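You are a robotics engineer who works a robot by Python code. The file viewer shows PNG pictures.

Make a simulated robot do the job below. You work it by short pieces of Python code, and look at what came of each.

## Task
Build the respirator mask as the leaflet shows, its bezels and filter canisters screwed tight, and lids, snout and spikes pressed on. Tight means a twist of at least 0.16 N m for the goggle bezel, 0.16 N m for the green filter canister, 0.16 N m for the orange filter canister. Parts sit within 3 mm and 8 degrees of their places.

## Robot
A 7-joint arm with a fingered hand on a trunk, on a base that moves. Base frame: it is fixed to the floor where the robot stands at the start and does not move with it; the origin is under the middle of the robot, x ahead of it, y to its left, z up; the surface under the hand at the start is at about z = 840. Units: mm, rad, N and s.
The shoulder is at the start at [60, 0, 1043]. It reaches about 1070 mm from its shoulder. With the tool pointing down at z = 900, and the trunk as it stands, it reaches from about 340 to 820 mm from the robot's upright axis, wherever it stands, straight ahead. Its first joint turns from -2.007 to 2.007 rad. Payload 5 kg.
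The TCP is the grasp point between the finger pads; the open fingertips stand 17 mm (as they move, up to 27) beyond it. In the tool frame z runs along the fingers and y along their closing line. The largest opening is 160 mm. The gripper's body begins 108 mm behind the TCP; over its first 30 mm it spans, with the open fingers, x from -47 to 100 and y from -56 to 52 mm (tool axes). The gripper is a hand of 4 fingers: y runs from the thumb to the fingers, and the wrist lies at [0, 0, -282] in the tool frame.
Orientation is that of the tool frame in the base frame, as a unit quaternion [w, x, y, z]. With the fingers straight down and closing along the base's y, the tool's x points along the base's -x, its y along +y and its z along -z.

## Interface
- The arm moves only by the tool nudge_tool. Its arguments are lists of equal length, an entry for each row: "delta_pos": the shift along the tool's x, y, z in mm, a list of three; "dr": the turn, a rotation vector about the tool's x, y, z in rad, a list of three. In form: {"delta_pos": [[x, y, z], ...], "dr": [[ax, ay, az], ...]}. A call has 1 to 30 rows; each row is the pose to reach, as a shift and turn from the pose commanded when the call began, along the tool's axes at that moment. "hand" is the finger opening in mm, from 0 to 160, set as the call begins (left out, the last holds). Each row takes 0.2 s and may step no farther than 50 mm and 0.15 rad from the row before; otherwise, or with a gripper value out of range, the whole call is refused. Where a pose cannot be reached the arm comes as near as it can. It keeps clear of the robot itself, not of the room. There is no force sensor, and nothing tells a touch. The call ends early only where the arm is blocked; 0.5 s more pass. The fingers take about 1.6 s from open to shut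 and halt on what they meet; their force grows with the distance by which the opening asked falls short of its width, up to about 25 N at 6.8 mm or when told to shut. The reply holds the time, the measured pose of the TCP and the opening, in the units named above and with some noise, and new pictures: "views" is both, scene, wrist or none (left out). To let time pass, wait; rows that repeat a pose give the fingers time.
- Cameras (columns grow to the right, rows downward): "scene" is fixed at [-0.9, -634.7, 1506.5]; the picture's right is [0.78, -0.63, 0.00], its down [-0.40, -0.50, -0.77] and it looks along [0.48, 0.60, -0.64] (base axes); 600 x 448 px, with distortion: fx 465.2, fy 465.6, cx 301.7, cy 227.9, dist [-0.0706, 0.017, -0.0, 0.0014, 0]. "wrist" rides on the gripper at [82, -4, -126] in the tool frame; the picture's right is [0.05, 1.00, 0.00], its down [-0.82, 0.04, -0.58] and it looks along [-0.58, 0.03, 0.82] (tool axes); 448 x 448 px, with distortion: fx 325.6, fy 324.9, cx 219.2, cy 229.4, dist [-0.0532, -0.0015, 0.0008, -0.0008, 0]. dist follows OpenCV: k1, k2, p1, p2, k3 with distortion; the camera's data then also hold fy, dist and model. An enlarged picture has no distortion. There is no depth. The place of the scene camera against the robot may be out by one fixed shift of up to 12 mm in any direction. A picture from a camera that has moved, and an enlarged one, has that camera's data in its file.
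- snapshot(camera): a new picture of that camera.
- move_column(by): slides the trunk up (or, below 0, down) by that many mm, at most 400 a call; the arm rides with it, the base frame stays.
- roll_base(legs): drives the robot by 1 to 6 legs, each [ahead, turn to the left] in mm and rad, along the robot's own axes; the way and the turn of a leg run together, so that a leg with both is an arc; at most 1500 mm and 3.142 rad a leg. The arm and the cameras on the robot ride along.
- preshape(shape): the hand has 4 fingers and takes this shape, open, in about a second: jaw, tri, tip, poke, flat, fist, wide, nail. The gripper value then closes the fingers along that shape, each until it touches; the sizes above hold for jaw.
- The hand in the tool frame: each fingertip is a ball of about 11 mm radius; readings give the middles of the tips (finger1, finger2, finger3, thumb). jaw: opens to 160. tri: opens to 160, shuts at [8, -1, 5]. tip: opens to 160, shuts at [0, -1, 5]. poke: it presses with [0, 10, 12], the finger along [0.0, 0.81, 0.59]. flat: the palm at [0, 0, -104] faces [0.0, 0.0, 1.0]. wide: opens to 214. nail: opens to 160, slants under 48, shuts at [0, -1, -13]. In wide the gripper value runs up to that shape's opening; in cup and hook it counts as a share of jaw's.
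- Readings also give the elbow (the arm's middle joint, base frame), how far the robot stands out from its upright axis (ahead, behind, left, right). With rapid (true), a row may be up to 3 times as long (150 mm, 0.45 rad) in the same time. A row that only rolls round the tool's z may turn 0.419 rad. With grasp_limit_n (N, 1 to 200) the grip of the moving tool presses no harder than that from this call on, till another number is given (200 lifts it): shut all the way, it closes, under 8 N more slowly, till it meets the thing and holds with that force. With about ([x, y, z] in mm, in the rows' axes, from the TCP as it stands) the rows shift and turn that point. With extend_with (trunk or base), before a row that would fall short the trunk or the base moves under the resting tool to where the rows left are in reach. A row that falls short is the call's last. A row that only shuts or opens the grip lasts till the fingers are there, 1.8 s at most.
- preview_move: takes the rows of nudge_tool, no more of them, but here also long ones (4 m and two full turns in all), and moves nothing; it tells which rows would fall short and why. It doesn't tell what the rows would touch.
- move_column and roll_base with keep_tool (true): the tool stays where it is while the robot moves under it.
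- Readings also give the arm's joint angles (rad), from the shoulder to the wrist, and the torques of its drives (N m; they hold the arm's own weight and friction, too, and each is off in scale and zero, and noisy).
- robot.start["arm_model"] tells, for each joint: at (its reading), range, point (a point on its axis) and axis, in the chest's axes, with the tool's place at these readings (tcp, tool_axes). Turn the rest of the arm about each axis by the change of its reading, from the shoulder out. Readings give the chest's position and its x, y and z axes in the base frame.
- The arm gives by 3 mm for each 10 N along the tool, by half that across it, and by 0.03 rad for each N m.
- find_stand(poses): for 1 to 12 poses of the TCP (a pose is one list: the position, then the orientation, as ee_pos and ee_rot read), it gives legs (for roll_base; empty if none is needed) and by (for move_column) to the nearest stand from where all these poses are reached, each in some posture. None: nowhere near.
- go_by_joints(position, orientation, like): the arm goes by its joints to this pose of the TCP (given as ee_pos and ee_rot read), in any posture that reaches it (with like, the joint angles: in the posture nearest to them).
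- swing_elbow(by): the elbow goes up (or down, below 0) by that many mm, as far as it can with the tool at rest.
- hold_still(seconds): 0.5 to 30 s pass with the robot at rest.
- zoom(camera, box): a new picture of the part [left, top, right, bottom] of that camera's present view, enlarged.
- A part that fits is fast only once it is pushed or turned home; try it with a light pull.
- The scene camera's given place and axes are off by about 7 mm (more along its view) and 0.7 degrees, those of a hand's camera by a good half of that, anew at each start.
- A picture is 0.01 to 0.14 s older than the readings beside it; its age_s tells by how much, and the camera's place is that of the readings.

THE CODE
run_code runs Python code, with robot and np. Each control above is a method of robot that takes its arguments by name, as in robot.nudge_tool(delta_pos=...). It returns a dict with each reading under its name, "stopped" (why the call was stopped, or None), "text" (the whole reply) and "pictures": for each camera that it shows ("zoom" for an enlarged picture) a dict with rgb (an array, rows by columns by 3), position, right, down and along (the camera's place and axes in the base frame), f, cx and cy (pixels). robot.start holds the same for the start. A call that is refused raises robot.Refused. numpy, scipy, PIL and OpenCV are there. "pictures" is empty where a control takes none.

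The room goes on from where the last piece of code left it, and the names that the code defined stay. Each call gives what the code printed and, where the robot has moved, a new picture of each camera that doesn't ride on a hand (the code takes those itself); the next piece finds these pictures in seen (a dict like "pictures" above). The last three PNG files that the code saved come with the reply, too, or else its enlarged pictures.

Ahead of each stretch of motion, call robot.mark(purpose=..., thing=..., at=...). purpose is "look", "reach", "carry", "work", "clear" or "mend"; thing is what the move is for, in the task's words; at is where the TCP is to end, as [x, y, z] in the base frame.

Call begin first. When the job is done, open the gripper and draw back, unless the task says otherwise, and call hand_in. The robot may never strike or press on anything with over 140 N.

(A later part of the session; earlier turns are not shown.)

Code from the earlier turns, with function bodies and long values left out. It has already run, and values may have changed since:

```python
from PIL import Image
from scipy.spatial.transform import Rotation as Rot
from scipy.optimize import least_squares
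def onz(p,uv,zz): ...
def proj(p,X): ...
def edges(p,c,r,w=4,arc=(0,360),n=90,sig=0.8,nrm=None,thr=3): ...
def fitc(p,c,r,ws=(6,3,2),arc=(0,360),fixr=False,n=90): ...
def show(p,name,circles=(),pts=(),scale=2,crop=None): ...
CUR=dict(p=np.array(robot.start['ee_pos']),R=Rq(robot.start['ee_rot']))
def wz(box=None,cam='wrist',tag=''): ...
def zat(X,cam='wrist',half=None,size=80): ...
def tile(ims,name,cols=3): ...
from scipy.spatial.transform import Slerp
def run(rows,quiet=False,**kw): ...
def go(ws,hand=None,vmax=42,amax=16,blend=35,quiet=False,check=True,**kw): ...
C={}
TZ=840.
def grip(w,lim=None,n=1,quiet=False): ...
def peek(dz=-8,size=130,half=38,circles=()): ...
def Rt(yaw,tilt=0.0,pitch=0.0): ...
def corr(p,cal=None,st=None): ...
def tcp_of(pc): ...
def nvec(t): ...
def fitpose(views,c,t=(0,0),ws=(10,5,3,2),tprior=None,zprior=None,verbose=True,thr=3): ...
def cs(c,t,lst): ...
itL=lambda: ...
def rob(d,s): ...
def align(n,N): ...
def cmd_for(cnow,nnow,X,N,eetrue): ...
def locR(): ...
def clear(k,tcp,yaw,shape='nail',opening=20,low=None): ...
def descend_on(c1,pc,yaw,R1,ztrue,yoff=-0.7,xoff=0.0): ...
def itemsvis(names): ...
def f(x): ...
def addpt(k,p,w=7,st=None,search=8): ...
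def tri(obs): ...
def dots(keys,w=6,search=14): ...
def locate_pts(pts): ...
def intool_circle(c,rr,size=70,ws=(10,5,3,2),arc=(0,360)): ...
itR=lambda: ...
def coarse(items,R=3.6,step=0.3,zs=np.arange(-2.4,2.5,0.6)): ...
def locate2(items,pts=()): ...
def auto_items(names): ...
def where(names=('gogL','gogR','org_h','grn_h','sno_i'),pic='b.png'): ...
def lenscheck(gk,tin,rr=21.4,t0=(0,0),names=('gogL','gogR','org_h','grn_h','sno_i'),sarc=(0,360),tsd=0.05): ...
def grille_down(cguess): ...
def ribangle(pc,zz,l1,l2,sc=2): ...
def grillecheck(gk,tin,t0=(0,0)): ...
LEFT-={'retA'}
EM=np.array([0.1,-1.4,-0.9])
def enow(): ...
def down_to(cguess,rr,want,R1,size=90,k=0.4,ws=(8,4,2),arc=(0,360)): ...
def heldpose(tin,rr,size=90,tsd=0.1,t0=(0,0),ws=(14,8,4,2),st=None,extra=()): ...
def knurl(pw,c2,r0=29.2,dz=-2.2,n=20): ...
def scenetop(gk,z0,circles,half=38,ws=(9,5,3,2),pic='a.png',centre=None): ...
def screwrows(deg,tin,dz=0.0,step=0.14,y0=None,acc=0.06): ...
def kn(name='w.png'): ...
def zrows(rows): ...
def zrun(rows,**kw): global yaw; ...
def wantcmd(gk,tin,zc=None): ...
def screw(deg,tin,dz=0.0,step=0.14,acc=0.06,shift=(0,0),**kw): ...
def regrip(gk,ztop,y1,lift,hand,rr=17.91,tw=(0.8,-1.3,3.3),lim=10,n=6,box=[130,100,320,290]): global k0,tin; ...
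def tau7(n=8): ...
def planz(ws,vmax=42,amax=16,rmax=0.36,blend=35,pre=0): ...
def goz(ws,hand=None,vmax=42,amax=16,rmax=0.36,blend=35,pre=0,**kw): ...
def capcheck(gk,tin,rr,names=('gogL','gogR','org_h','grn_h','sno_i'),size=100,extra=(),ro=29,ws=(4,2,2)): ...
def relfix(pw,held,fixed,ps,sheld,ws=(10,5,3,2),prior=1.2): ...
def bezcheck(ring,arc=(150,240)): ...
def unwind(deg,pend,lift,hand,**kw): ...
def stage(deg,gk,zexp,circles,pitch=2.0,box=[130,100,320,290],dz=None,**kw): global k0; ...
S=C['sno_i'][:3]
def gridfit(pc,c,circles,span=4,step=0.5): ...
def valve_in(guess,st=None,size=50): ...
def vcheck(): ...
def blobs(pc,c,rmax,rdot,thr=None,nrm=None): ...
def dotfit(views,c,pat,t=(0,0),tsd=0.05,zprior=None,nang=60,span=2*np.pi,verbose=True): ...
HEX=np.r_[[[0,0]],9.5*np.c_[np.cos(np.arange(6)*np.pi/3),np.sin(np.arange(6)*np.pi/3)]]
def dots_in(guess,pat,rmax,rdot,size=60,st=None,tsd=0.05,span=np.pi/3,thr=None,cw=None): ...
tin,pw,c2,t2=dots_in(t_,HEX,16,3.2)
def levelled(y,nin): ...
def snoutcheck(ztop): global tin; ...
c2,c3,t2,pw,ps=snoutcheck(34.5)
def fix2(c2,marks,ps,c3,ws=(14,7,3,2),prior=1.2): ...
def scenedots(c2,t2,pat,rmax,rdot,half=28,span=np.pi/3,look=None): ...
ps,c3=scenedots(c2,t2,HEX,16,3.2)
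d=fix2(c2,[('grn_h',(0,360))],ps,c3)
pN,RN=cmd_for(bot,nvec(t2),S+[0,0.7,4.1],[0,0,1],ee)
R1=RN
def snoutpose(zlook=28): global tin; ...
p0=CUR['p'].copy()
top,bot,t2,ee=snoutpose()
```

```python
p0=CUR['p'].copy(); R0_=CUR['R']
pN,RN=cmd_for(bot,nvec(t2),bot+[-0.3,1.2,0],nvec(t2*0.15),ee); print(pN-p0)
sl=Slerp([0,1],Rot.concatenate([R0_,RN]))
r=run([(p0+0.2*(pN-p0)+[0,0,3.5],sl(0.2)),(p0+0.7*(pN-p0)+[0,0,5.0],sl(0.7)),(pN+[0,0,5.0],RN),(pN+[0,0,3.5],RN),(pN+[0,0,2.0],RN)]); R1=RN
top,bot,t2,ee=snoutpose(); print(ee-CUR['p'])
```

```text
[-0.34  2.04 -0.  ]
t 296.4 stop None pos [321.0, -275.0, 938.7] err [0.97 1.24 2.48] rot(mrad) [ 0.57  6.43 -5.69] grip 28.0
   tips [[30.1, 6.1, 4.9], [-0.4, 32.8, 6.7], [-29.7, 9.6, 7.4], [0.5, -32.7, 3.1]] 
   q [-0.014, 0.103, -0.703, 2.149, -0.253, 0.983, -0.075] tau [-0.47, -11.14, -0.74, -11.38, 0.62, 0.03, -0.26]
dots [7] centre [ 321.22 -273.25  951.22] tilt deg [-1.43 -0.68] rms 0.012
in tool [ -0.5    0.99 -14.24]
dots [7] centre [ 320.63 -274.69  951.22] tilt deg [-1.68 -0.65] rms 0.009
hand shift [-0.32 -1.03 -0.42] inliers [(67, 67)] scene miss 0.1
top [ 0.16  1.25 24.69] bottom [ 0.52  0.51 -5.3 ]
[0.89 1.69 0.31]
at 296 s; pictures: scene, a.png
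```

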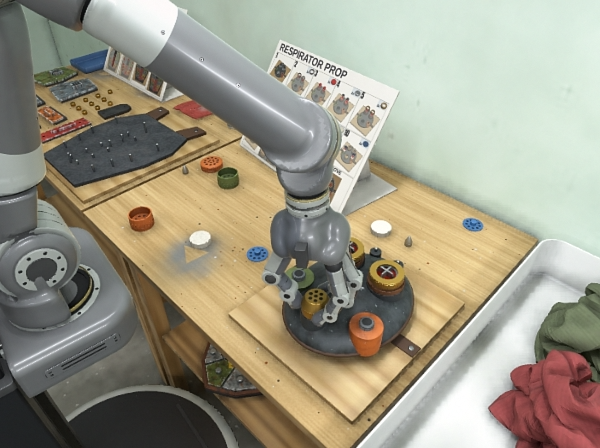

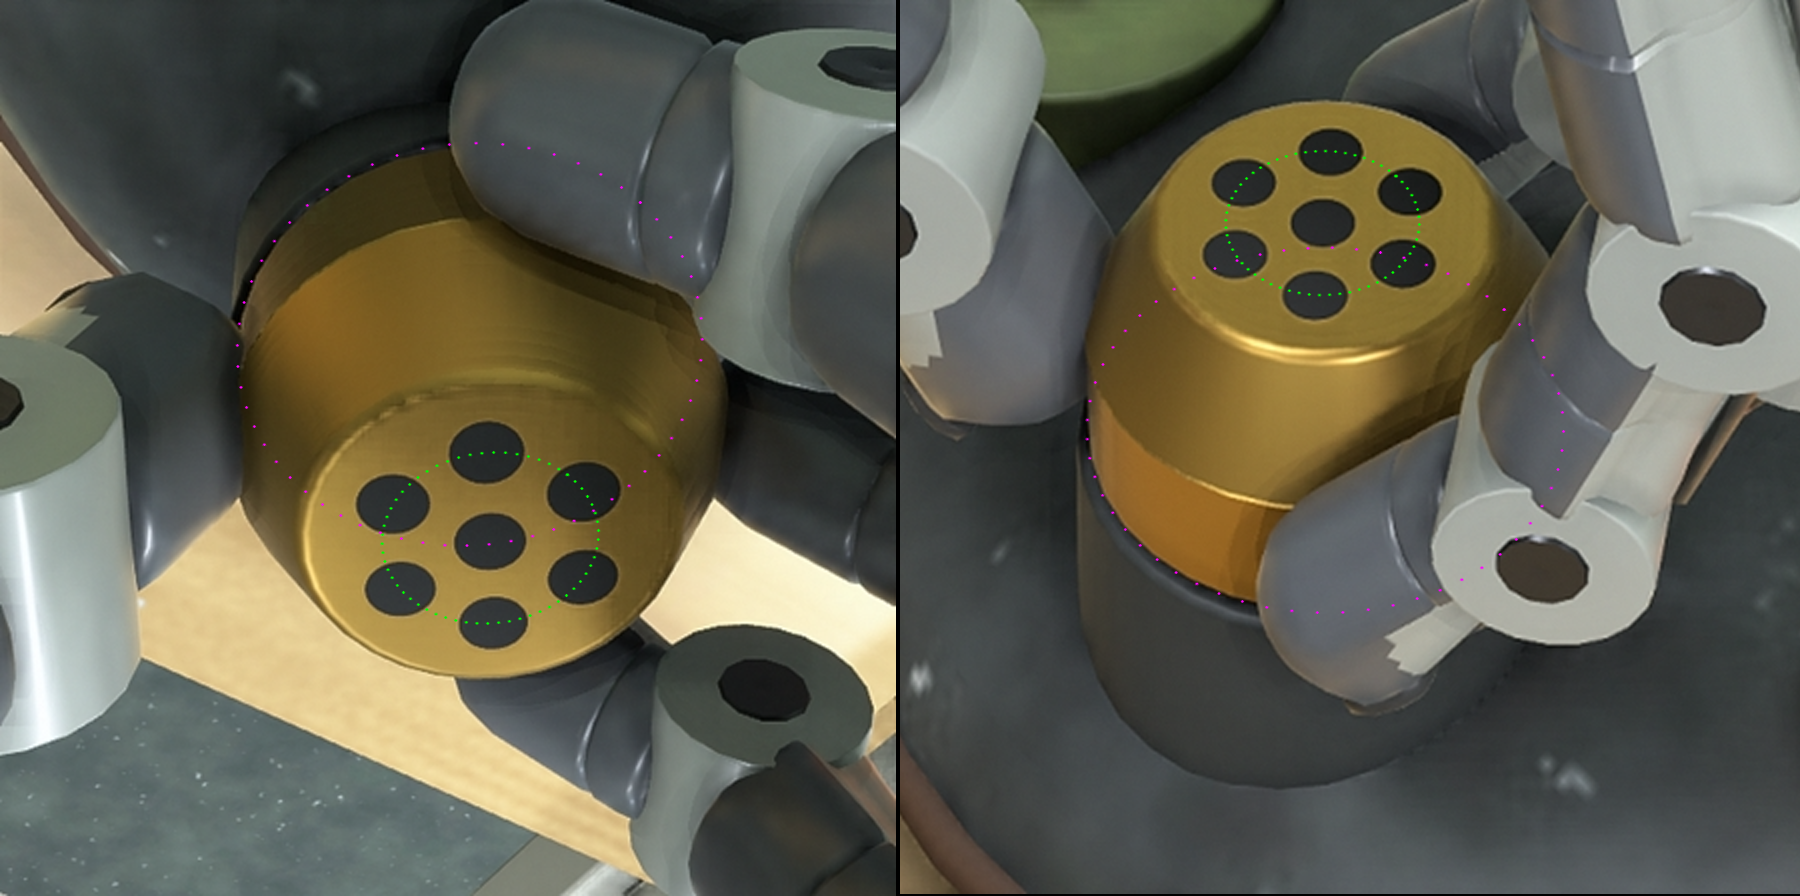

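```python
p0=CUR['p'].copy(); R0_=CUR['R']
pN,RN=cmd_for(bot,nvec(t2),bot+[-0.3,-0.3,0],[0,0,1],ee); print(pN-p0)
sl=Slerp([0,1],Rot.concatenate([R0_,RN]))
r=run([(p0+0.6*(pN-p0)+[0,0,-1.5],sl(0.6)),(pN+[0,0,-4],RN),(pN+[0,0,-7],RN),(pN+[0,0,-8.5],RN)]); R1=RN
top,bot,t2,ee=snoutpose(); print(ee-CUR['p'])
```

```text
[-0.11 -0.69  0.01]
t 297.6 stop None pos [320.8, -275.9, 936.3] err [0.88 1.03 8.57] rot(mrad) [ -1.7    2.75 -10.89] grip 28.3
   tips [[29.9, 5.5, 4.5], [-0.4, 32.8, 6.7], [-29.7, 9.6, 7.4], [0.6, -31.3, 3.4]] 
   q [0.002, 0.124, -0.703, 2.131, -0.227, 1.009, -0.113] tau [-1.52, -6.75, 0.02, -4.81, 0.68, 0.37, -0.11]
dots [7] centre [ 321.43 -274.39  951.01] tilt deg [0.1  0.07] rms 0.012
in tool [ -0.53   1.54 -15.23]
dots [7] centre [ 320.47 -275.88  951.01] tilt deg [-0.07  0.05] rms 0.011
hand shift [-0.53 -0.86 -0.68] inliers [(66, 66)] scene miss 0.15
top [ 0.16  0.3  24.21] bottom [ 0.12  0.35 -5.79]
[0.53 2.13 7.3 ]
at 298 s; pictures: scene, a.png
```

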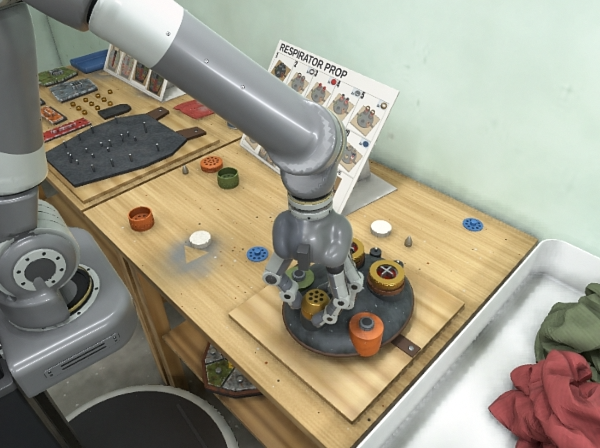

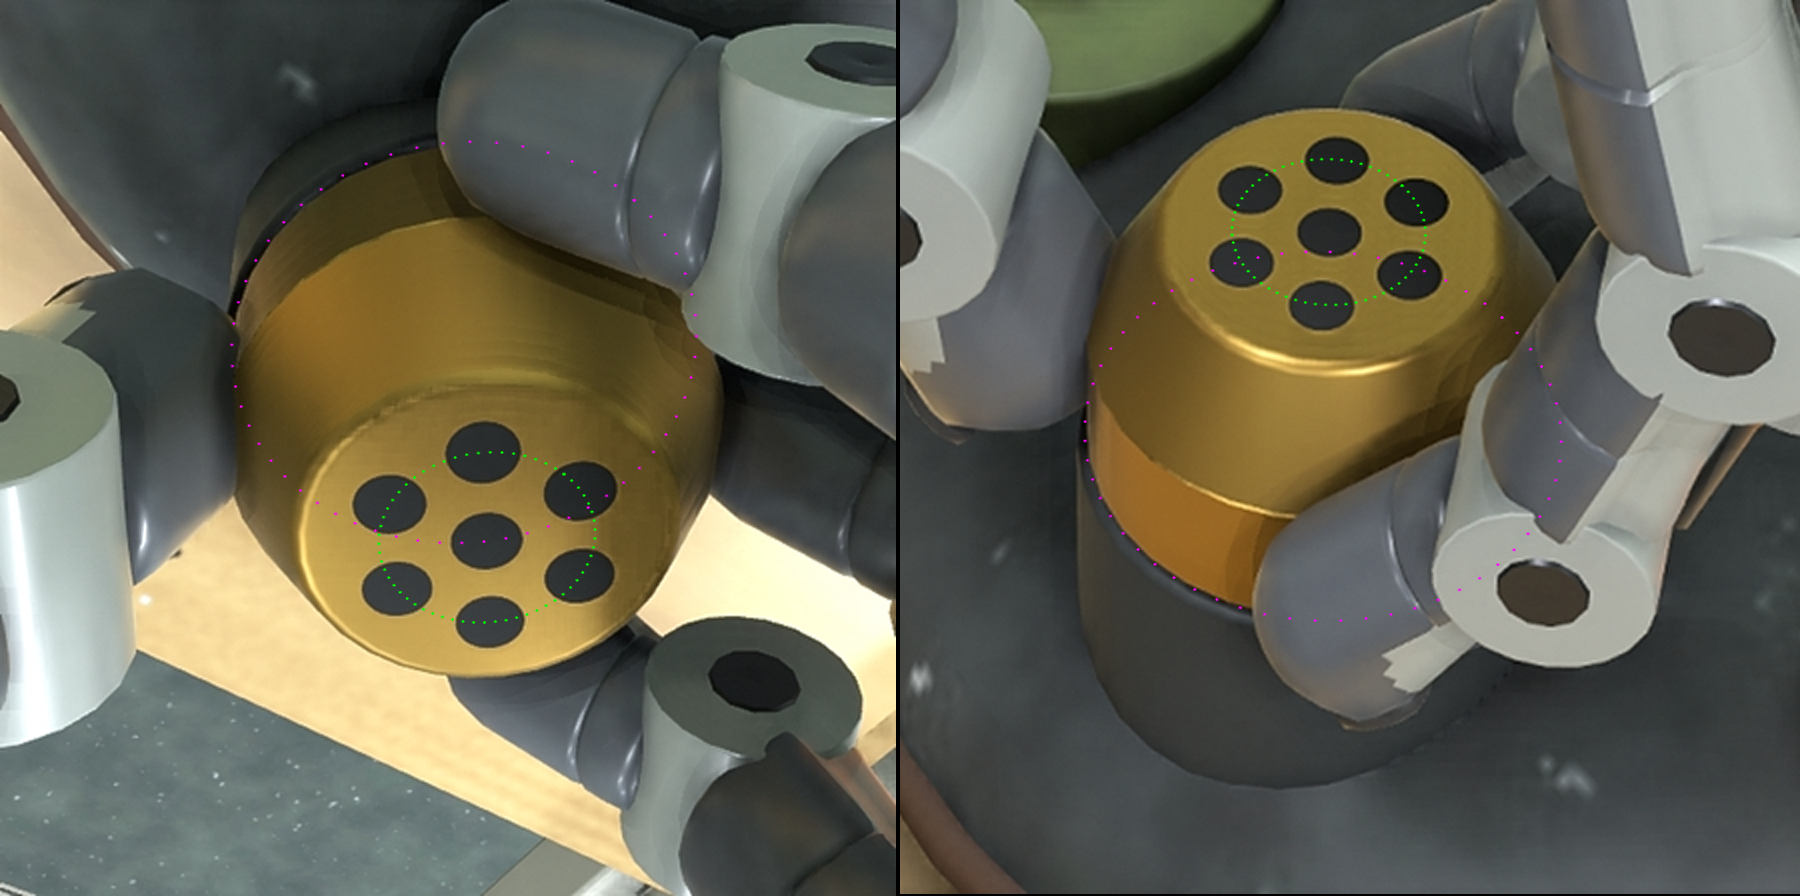

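```python
p0=CUR['p'].copy()
r=run([(p0+[0,0,z_],R1) for z_ in (3,6.5,8.8,9.6)])
top,bot,t2,ee=snoutpose(); print(ee-CUR['p'])
```

```text
t 298.5 stop None pos [321.1, -274.5, 938.1] err [1.18 2.43 0.77] rot(mrad) [ -2.38   4.63 -10.96] grip 27.6
   tips [[29.9, 5.5, 4.5], [-0.1, 32.8, 6.5], [-30.7, 9.8, 6.8], [0.6, -31.3, 3.4]] 
   q [0.0, 0.119, -0.703, 2.131, -0.237, 1.018, -0.11] tau [0.2, -12.39, -1.68, -11.97, 0.22, 0.01, -0.17]
dots [7] centre [ 321.41 -273.46  950.66] tilt deg [ 0.36 -0.04] rms 0.012
in tool [ -0.44   1.93 -14.12]
dots [7] centre [ 320.7  -275.68  950.66] tilt deg [0.07 0.02] rms 0.011
hand shift [-0.51 -1.84 -0.38] inliers [(65, 65)] scene miss 0.13
top [ 0.15  0.25 24.17] bottom [ 0.17  0.44 -5.83]
[ 0.19  2.42 -1.26]
at 299 s; pictures: scene, a.png
```

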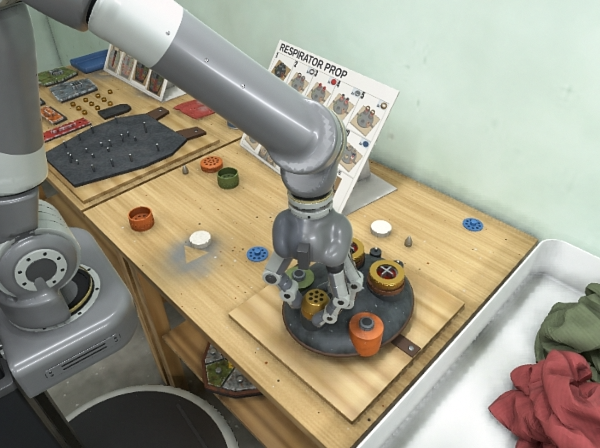

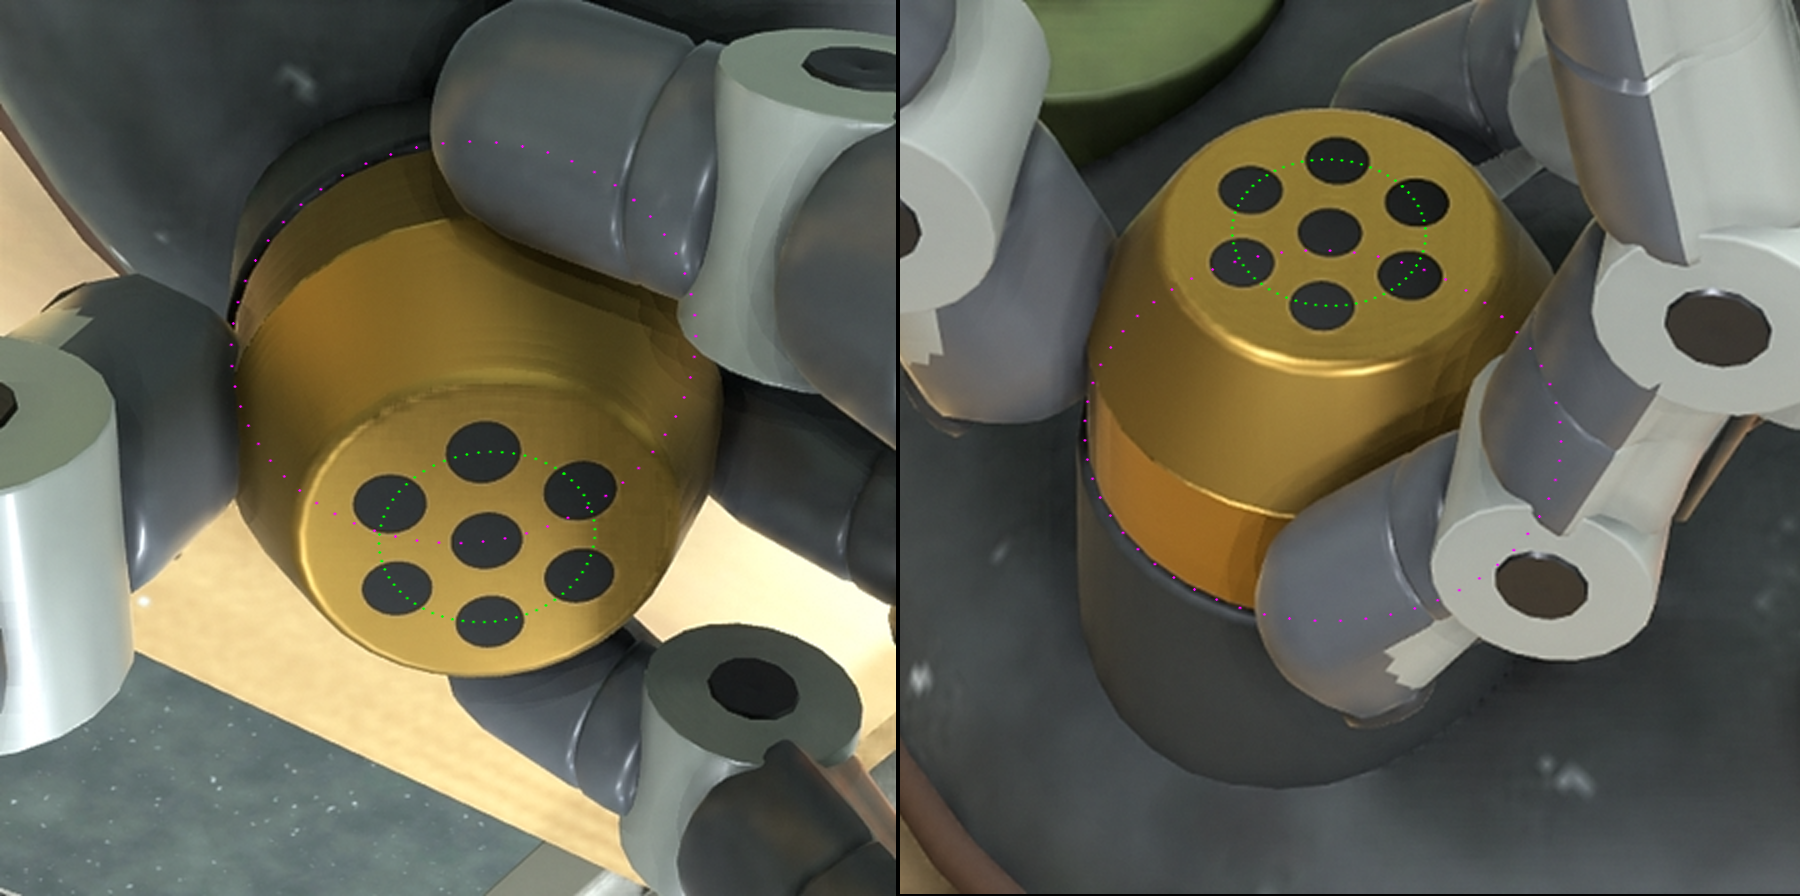

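```python
r=run([(CUR['p']+[0,0,1.5],R1)])
top,bot,t2,ee=snoutpose(); print(ee-CUR['p'])
```

```text
t 298.8 stop None pos [321.2, -274.4, 938.2] err [ 1.28  2.53 -0.63] rot(mrad) [ -2.38   4.63 -10.96] grip 27.6
   tips [[29.9, 5.5, 4.5], [-0.1, 32.8, 6.5], [-30.7, 9.8, 6.8], [0.6, -31.3, 3.4]] 
   q [0.0, 0.117, -0.703, 2.131, -0.239, 1.016, -0.108] tau [-1.66, -14.19, -0.46, -12.53, 0.47, 0.26, -0.2]
dots [7] centre [ 321.4  -273.39  950.71] tilt deg [ 0.33 -0.06] rms 0.011
in tool [ -0.44   1.91 -14.05]
dots [7] centre [ 320.67 -275.71  950.71] tilt deg [ 0.05 -0.01] rms 0.011
hand shift [-0.48 -1.89 -0.42] inliers [(66, 66)] scene miss 0.13
top [ 0.18  0.26 24.18] bottom [ 0.21  0.44 -5.82]
[ 0.23  2.42 -2.68]
at 299 s; pictures: scene, a.png
```

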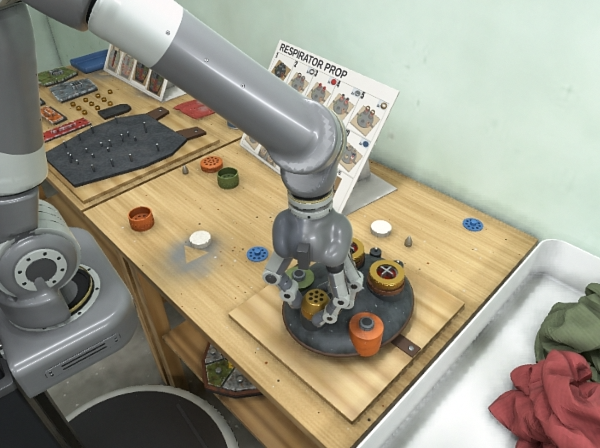

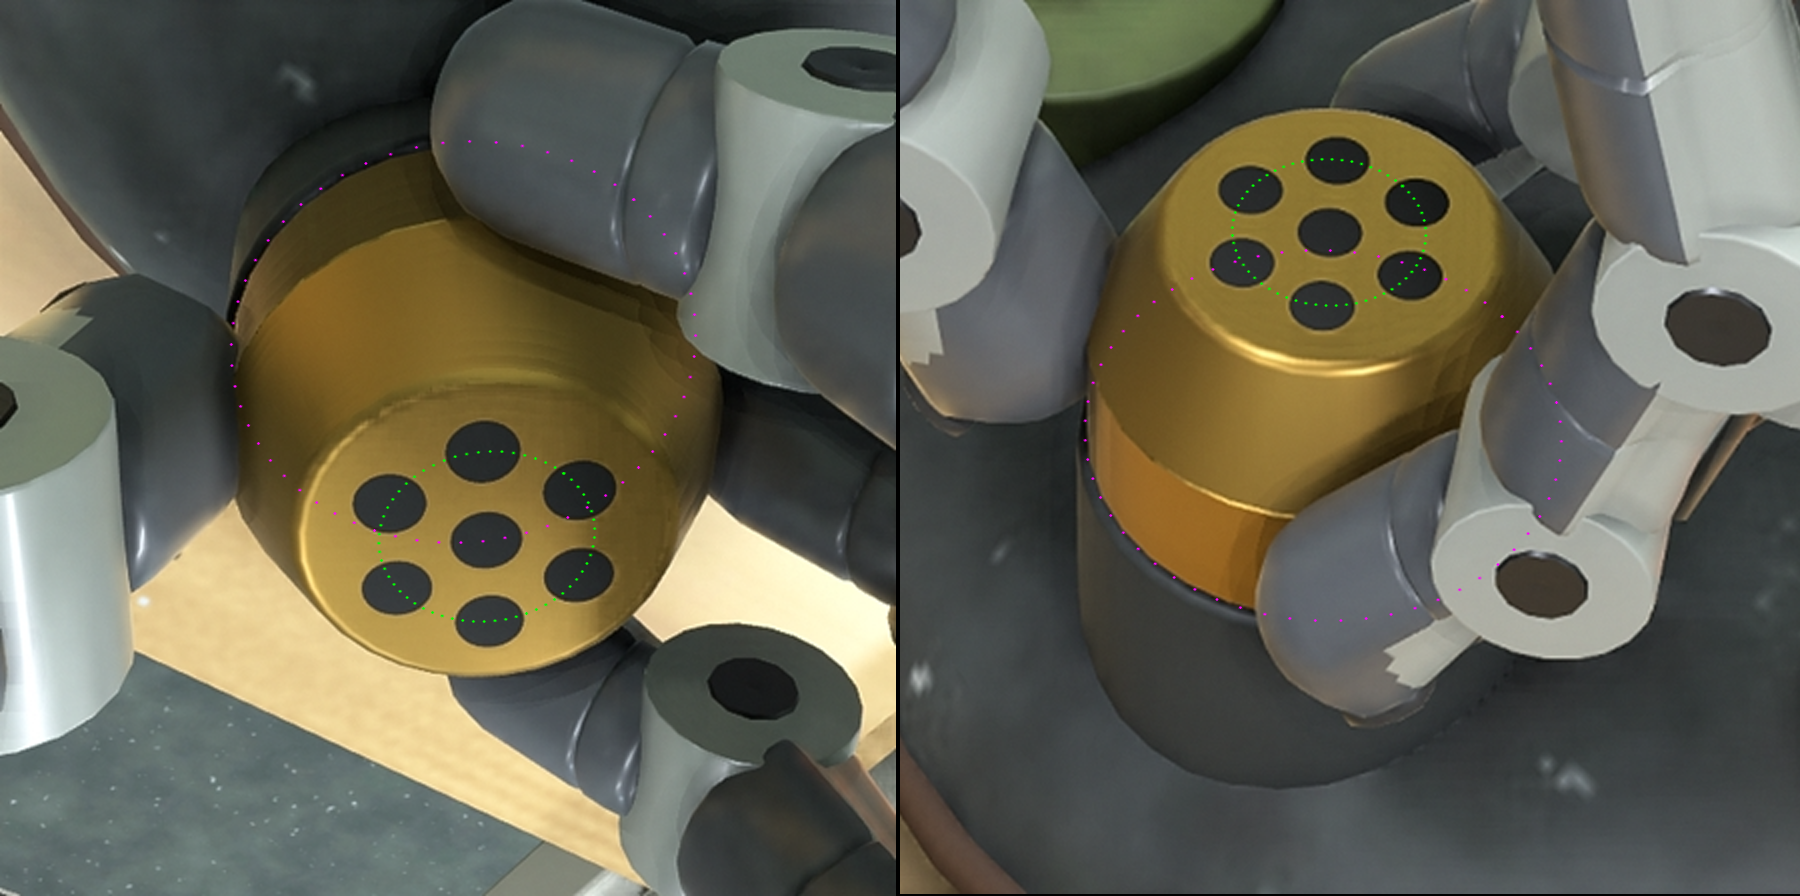

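```python
robot.mark(purpose='clear',thing='snout',at=[325,-265,985])
p0=CUR['p'].copy(); r=run([(p0+[0,0,-2.2],R1),(p0+[0,0,-2.2],R1),(p0+[0,0,4],R1)],hand=72,grasp_limit_n=10)
CG=np.array([457.4,220.9,TZ+31.5]); want=np.array([0.6,-1.6,-2.0]); R1=Rt(16); tp=CG-R1.apply(want)-EM
robot.mark(purpose='reach',thing='green filter canister',at=[float(v) for v in tp])
r=go([(p0+[0,0,62],Rt(-136)),(tp+[-15,-60,95],Rt(8)),(tp+[0,0,36],R1)],blend=45,vmax=46); yaw=16
pw=corr(zat(CG-[0,0,10],size=85)); ps=corr(zat(CG-[0,0,12],'scene',half=20))
tile([show(pw,None,[(CG,23.2),(CG,25.95)]),show(ps,None,[(CG,23.2),(CG,25.95)],crop=(75,0,525,447))],'a.png',2)
ps=corr(zat(S+[0,0,10],'scene',half=28)); show(ps,'b.png',[(S+[0,0,24.1],9.5)])
```

```text
t 300.0 stop None pos [322.1, -274.2, 943.7] err [2.18 2.73 0.87] rot(mrad) [-1.68  2.82 -9.01] grip 77.3
   tips [[30.7, 44.8, 6.1], [0.1, 51.7, 5.3], [-30.2, 50.0, 5.0], [0.3, -52.0, 4.6]] 
   q [-0.003, 0.108, -0.702, 2.122, -0.248, 1.035, -0.11] tau [-0.11, -10.56, -2.29, -10.77, 0.01, 0.08, -0.25]
t 305.4 stop None pos [461.3, 227.6, 910.7] err [3.86 3.6  4.09] rot(mrad) [  1.42   4.24 -10.45] grip 72.7
   tips [[29.7, 47.2, 6.4], [-0.4, 47.1, 5.6], [-30.3, 45.4, 6.3], [-0.4, -48.6, 3.2]] 
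   q [-0.539, 0.372, -0.105, 1.826, -0.25, 1.114, -1.733] tau [0.18, -20.52, -1.43, -10.64, 0.24, 0.14, -0.16]
at 305 s; pictures: scene, a.png, b.png
```

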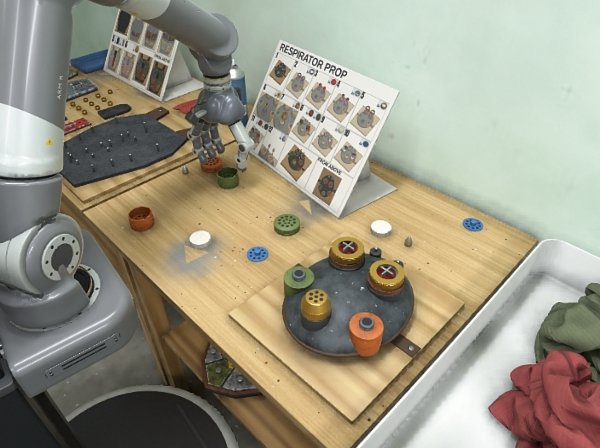

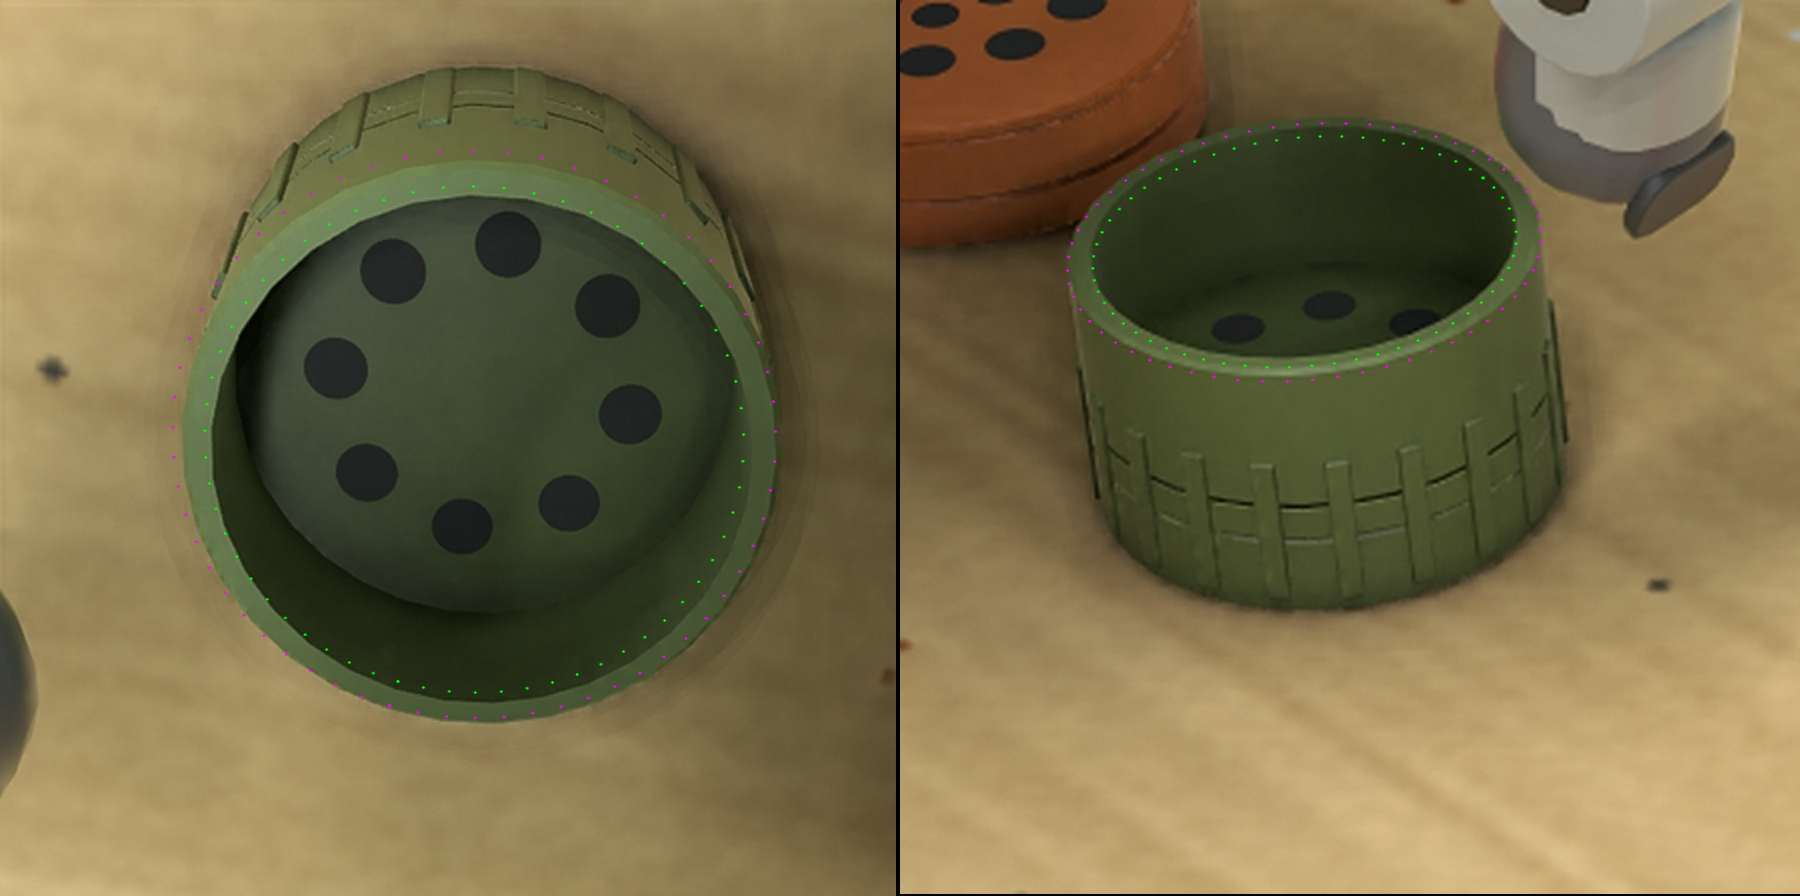

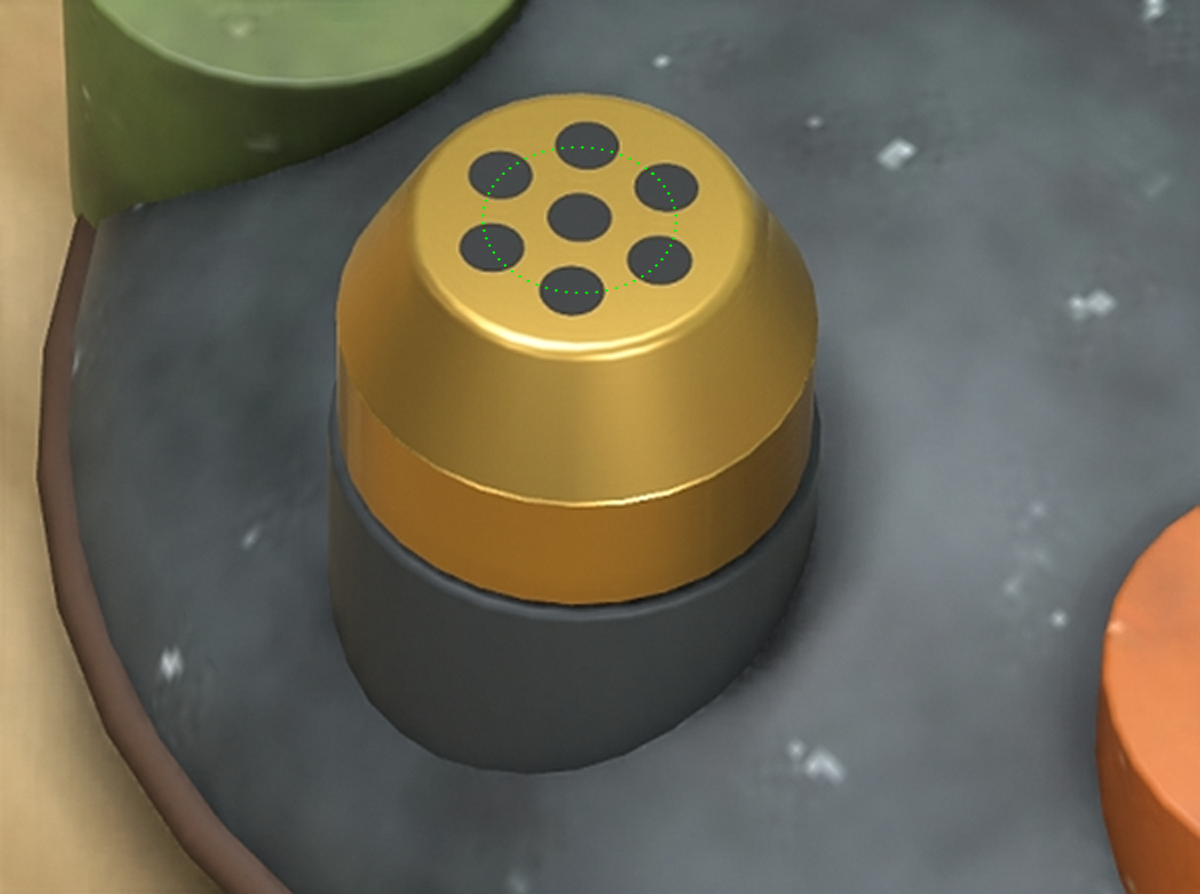

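```python
pw=corr(zat(CG-[0,0,10],size=85)); ps=corr(zat(CG-[0,0,12],'scene',half=20)); ee,eR=tcp_of(pw); print(ee-CUR['p'])
for h_ in (31.5,32.0,32.5,33.0):
    c=np.array([457.4,220.9,TZ+h_])
    a,ra,e,m=fitc(ps,c+[0.4,0.6,0],23.2,ws=(6,3,2)); b,rb,e2,m2=fitc(pw,c+[0.4,0.6,0],23.2,ws=(8,4,2))
    print(h_,a,round(ra,2),b,round(rb,2),m,m2)
for h_ in (12,13,14):
    c=np.array([457.8,221.5,TZ+h_]); uv,a=blobs(pw,c,19,3.0); P=onz(pw,uv,c[2]); print(h_,a.round(2),P.mean(0),np.linalg.norm(P-P.mean(0),axis=1).round(2))
c=np.array([457.4,220.9,TZ]); a,ra,e,m=fitc(ps,c,26,ws=(6,3,2),arc=(170,310)); print(a,ra)
```

```text
[4.81 3.64 2.74]
31.5 [458.3  222.58 871.71] 23.3 [458.08 221.81 871.71] 23.33 0.04211046670396712 0.027234719627045934
32.0 [457.93 221.89 872.21] 23.28 [457.87 221.75 872.21] 23.26 0.042073525783616006 0.027185794116874717
32.5 [457.56 221.2  872.71] 23.26 [457.66 221.68 872.71] 23.19 0.041995186722365574 0.027093660446842804
33.0 [457.2  220.51 873.21] 23.24 [457.44 221.62 873.21] 23.11 0.04205030959673728 0.02701881607532286
12 [1.13 1.07 1.11 0.97 0.99 0.94 0.91 1.11] [458.76 222.02 852.21] [14.26 14.22 14.18 14.19 14.13 14.17 14.12 14.5 ]
13 [1.12 1.06 1.1  0.96 0.98 0.93 0.91 1.22] [458.42 221.92 853.21] [14.22 14.17 14.13 14.12 14.04 14.06 14.   14.73]
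14 [1.11 1.05 1.09 0.96 0.98 0.92 0.9 ] [455.98 221.44 854.21] [12.05 12.66 12.67 14.15 14.14 15.51 15.5 ]
[458.62 221.99 840.21] 26.22759987858546
at 305 s; pictures: 1206_zoom.png, 1208_zoom.png
```

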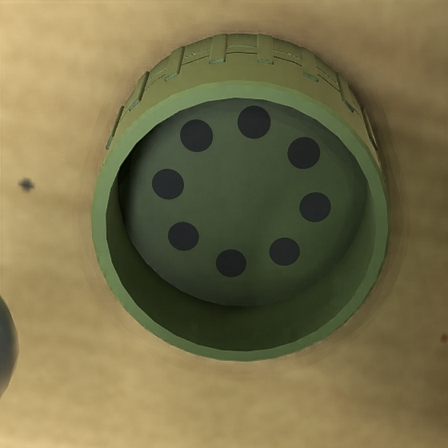

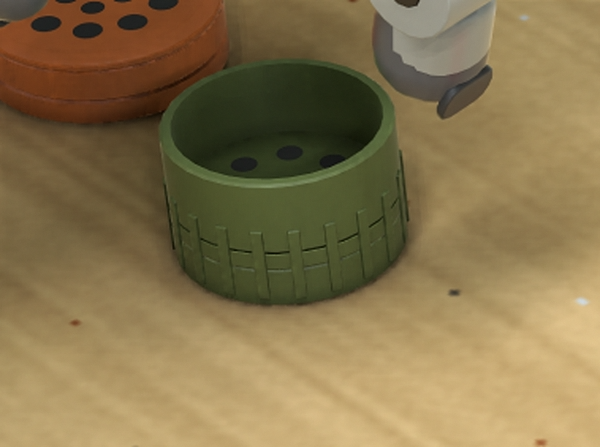

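```python
CUR['R']=Rot.from_rotvec(np.array([2.5,3.5,-9.5])/1000)*CUR['R']; CUR['p']=CUR['p']+np.array([4.0,3.4,2.8]); EM=np.zeros(3)
OCT=13.95*np.c_[np.cos(np.arange(8)*np.pi/4),np.sin(np.arange(8)*np.pi/4)]
CG=np.array([457.87,221.75,TZ+32]); t_=eR.inv().apply(CG-ee); print(t_)
d=CG-R1.apply(want)-ee; print(d); p0=CUR['p'].copy()
r=go([(p0+[d[0],d[1],0.4*d[2]],R1),(p0+d,R1)],vmax=12,amax=6,blend=5)
def can_in(cw,st=None,tsd=0.05,ws=(12,6,3,2)):
    pw=corr(zat(cw-[0,0,6],size=85),st=st); ee,eR=tcp_of(pw); ee=ee+(0 if st is None else st[3:])
    c0=gridfit(pw,cw,[(23.27,0),(25.9,0)],span=3.5,step=0.5)
    c2,t2=fitpose([(pw,[(23.27,0,(0,360))])],c0,(0,0),ws=ws[1:],tprior=(np.zeros(2),tsd))
    t=eR.inv().apply(c2-ee); print('in tool',t); return t,pw,c2,t2
t_,pw,c2,t2=can_in(CG,tsd=0.003)
if abs(t_[2]-want[2])<2 and np.linalg.norm((t_-want)[:2])<2.8:
    r=grip(0,10,n=8)
    t_,pw,c2,t2=can_in(c2)
peek(0,140)
```

```text
[ 5.62 -4.65 37.15]
[ -4.24  -4.19 -39.14]
t 306.7 stop None pos [458.9, 221.7, 871.3] err [ 1.71 -1.51  1.03] rot(mrad) [ 3.41  4.52 -2.25] grip 72.7
   tips [[29.7, 47.2, 6.4], [-0.4, 47.1, 5.6], [-30.3, 45.4, 6.3], [-0.4, -48.6, 3.2]] 
   q [-0.522, 0.417, -0.094, 1.874, -0.209, 1.0, -1.717] tau [0.47, -20.91, -0.81, -10.4, 0.19, 0.08, -0.28]
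pose [457.72 221.84 871.93] tilt deg [ 0.03 -0.08] inliers [(89, 90)]
in tool [ 2.42 -0.08 -1.74]
t 309.8 stop None pos [458.9, 221.7, 871.6] err [ 1.71 -1.51  1.33] rot(mrad) [ 3.41  4.52 -2.25] grip 37.3
   tips [[30.3, 18.1, 5.2], [0.2, 35.9, 6.0], [-29.9, 16.7, 5.8], [0.0, -35.1, 3.4]] 
   q [-0.522, 0.415, -0.093, 1.874, -0.208, 1.0, -1.717] tau [-0.48, -20.28, -1.14, -9.71, 0.11, 0.15, -0.09]
pose [458.71 223.02 872.48] tilt deg [-0.53  0.09] inliers [(81, 83)]
in tool [ 1.14  0.8  -1.9 ]
at 310 s; pictures: scene, a.png
```

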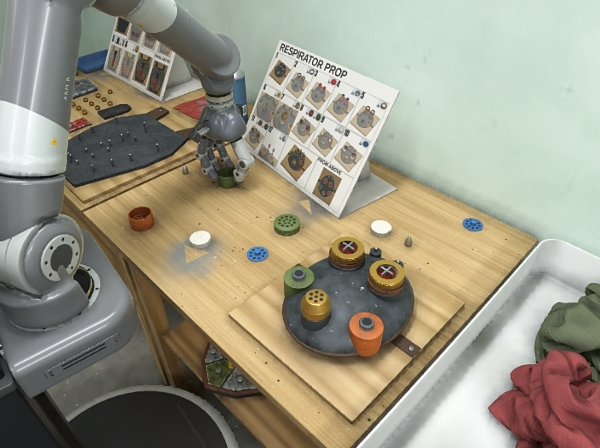

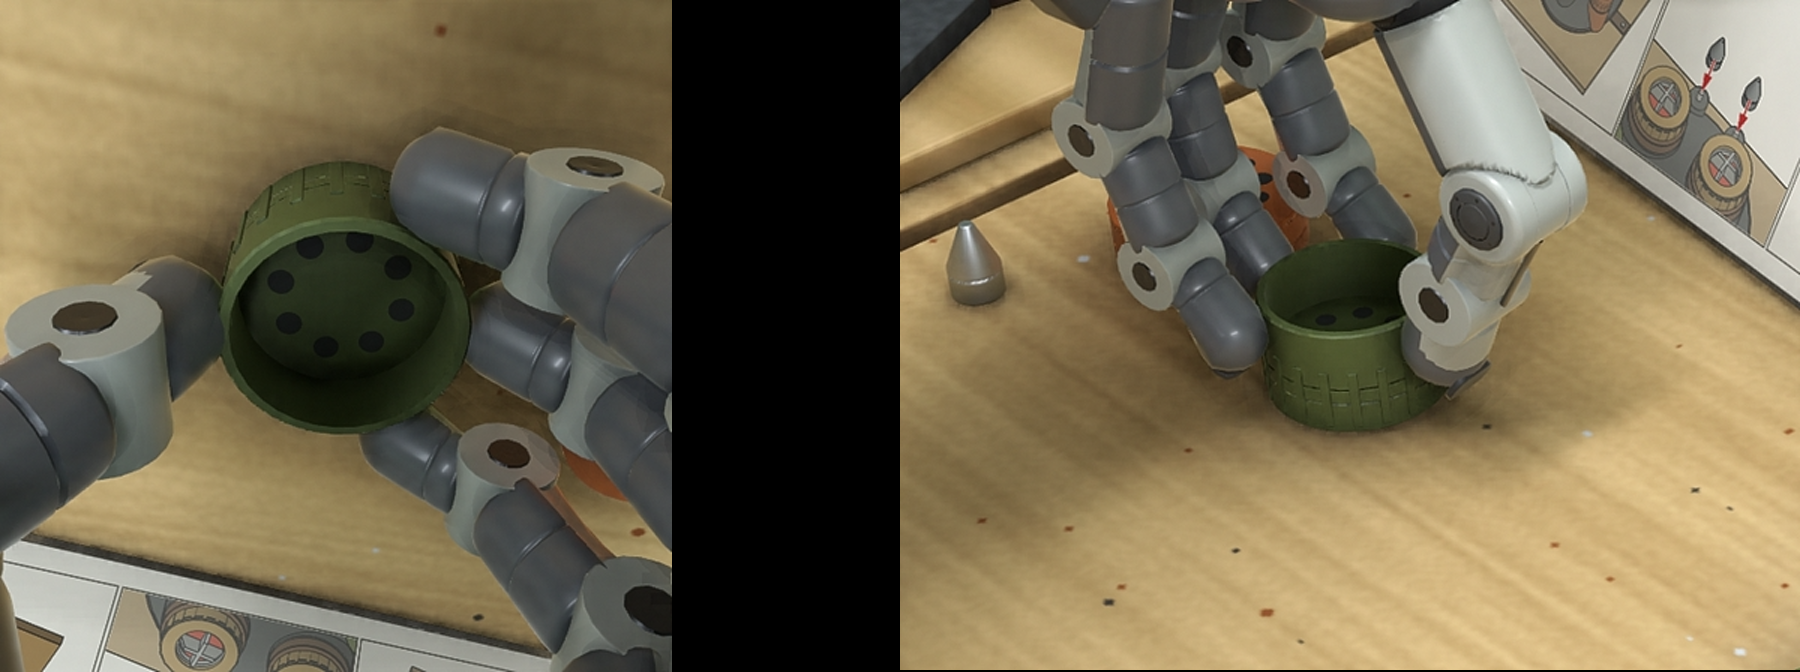

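```python
LEFT.discard('canG'); tin=t_.copy(); GS=C['grn_h'][:3]; print(C['grn_h'],C['org_h'])
R1=Rt(16); hov=GS+[0,0,36.5]-R1.apply(tin)-np.array([0.3,0.3,0.3])
robot.mark(purpose='carry',thing='green filter canister',at=[float(v) for v in hov])
p0=CUR['p'].copy()
r=go([(p0+[0,0,65],R1),(hov+[8,55,35],R1),(hov+[0,0,16],R1),(hov,R1)],vmax=44,amax=11,blend=45)
pw=wz(); Image.fromarray(pw['rgb']).resize((896,896),Image.LANCZOS).save('w.png')
ee,eR=tcp_of(corr(pw)); t_,pw,c2,t2=can_in(ee+eR.apply(tin)); print(c2-GS)
ps=corr(zat(GS+[0,0,12],'scene',half=30)); pw=corr(zat(c2-[0,0,25],size=110))
tile([show(pw,None,cs(c2,t2,[(23.27,0),(26,-32)])+[(GS-[0,0,9.75],26.7)]),show(ps,None,cs(c2,t2,[(23.27,0),(26,-32)])+[(GS-[0,0,9.75],26.7)],crop=(75,0,525,447))],'a.png',2)
```

```text
[ 348.31 -197.11  923.45    7.94] [ 364.75 -346.14  923.31    7.97]
t 313.5 stop None pos [350.8, -199.2, 960.0] err [ 1.48 -1.34  2.25] rot(mrad) [ 5.11  6.78 -0.27] grip 34.4
   tips [[30.4, 17.1, 5.5], [0.2, 35.9, 6.0], [-29.9, 16.8, 6.1], [0.0, -34.0, 3.9]] 
   q [0.04, 0.065, -0.489, 2.107, -0.278, 1.157, -2.714] tau [-0.75, -12.54, -1.38, -10.99, -0.1, 0.19, -0.22]
pose [ 350.38 -199.52  959.25] tilt deg [-1.03 -0.34] inliers [(89, 89)]
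in tool [ 0.94  0.77 -1.28]
[ 2.08 -2.41 35.8 ]
at 314 s; pictures: scene, w.png, a.png
```

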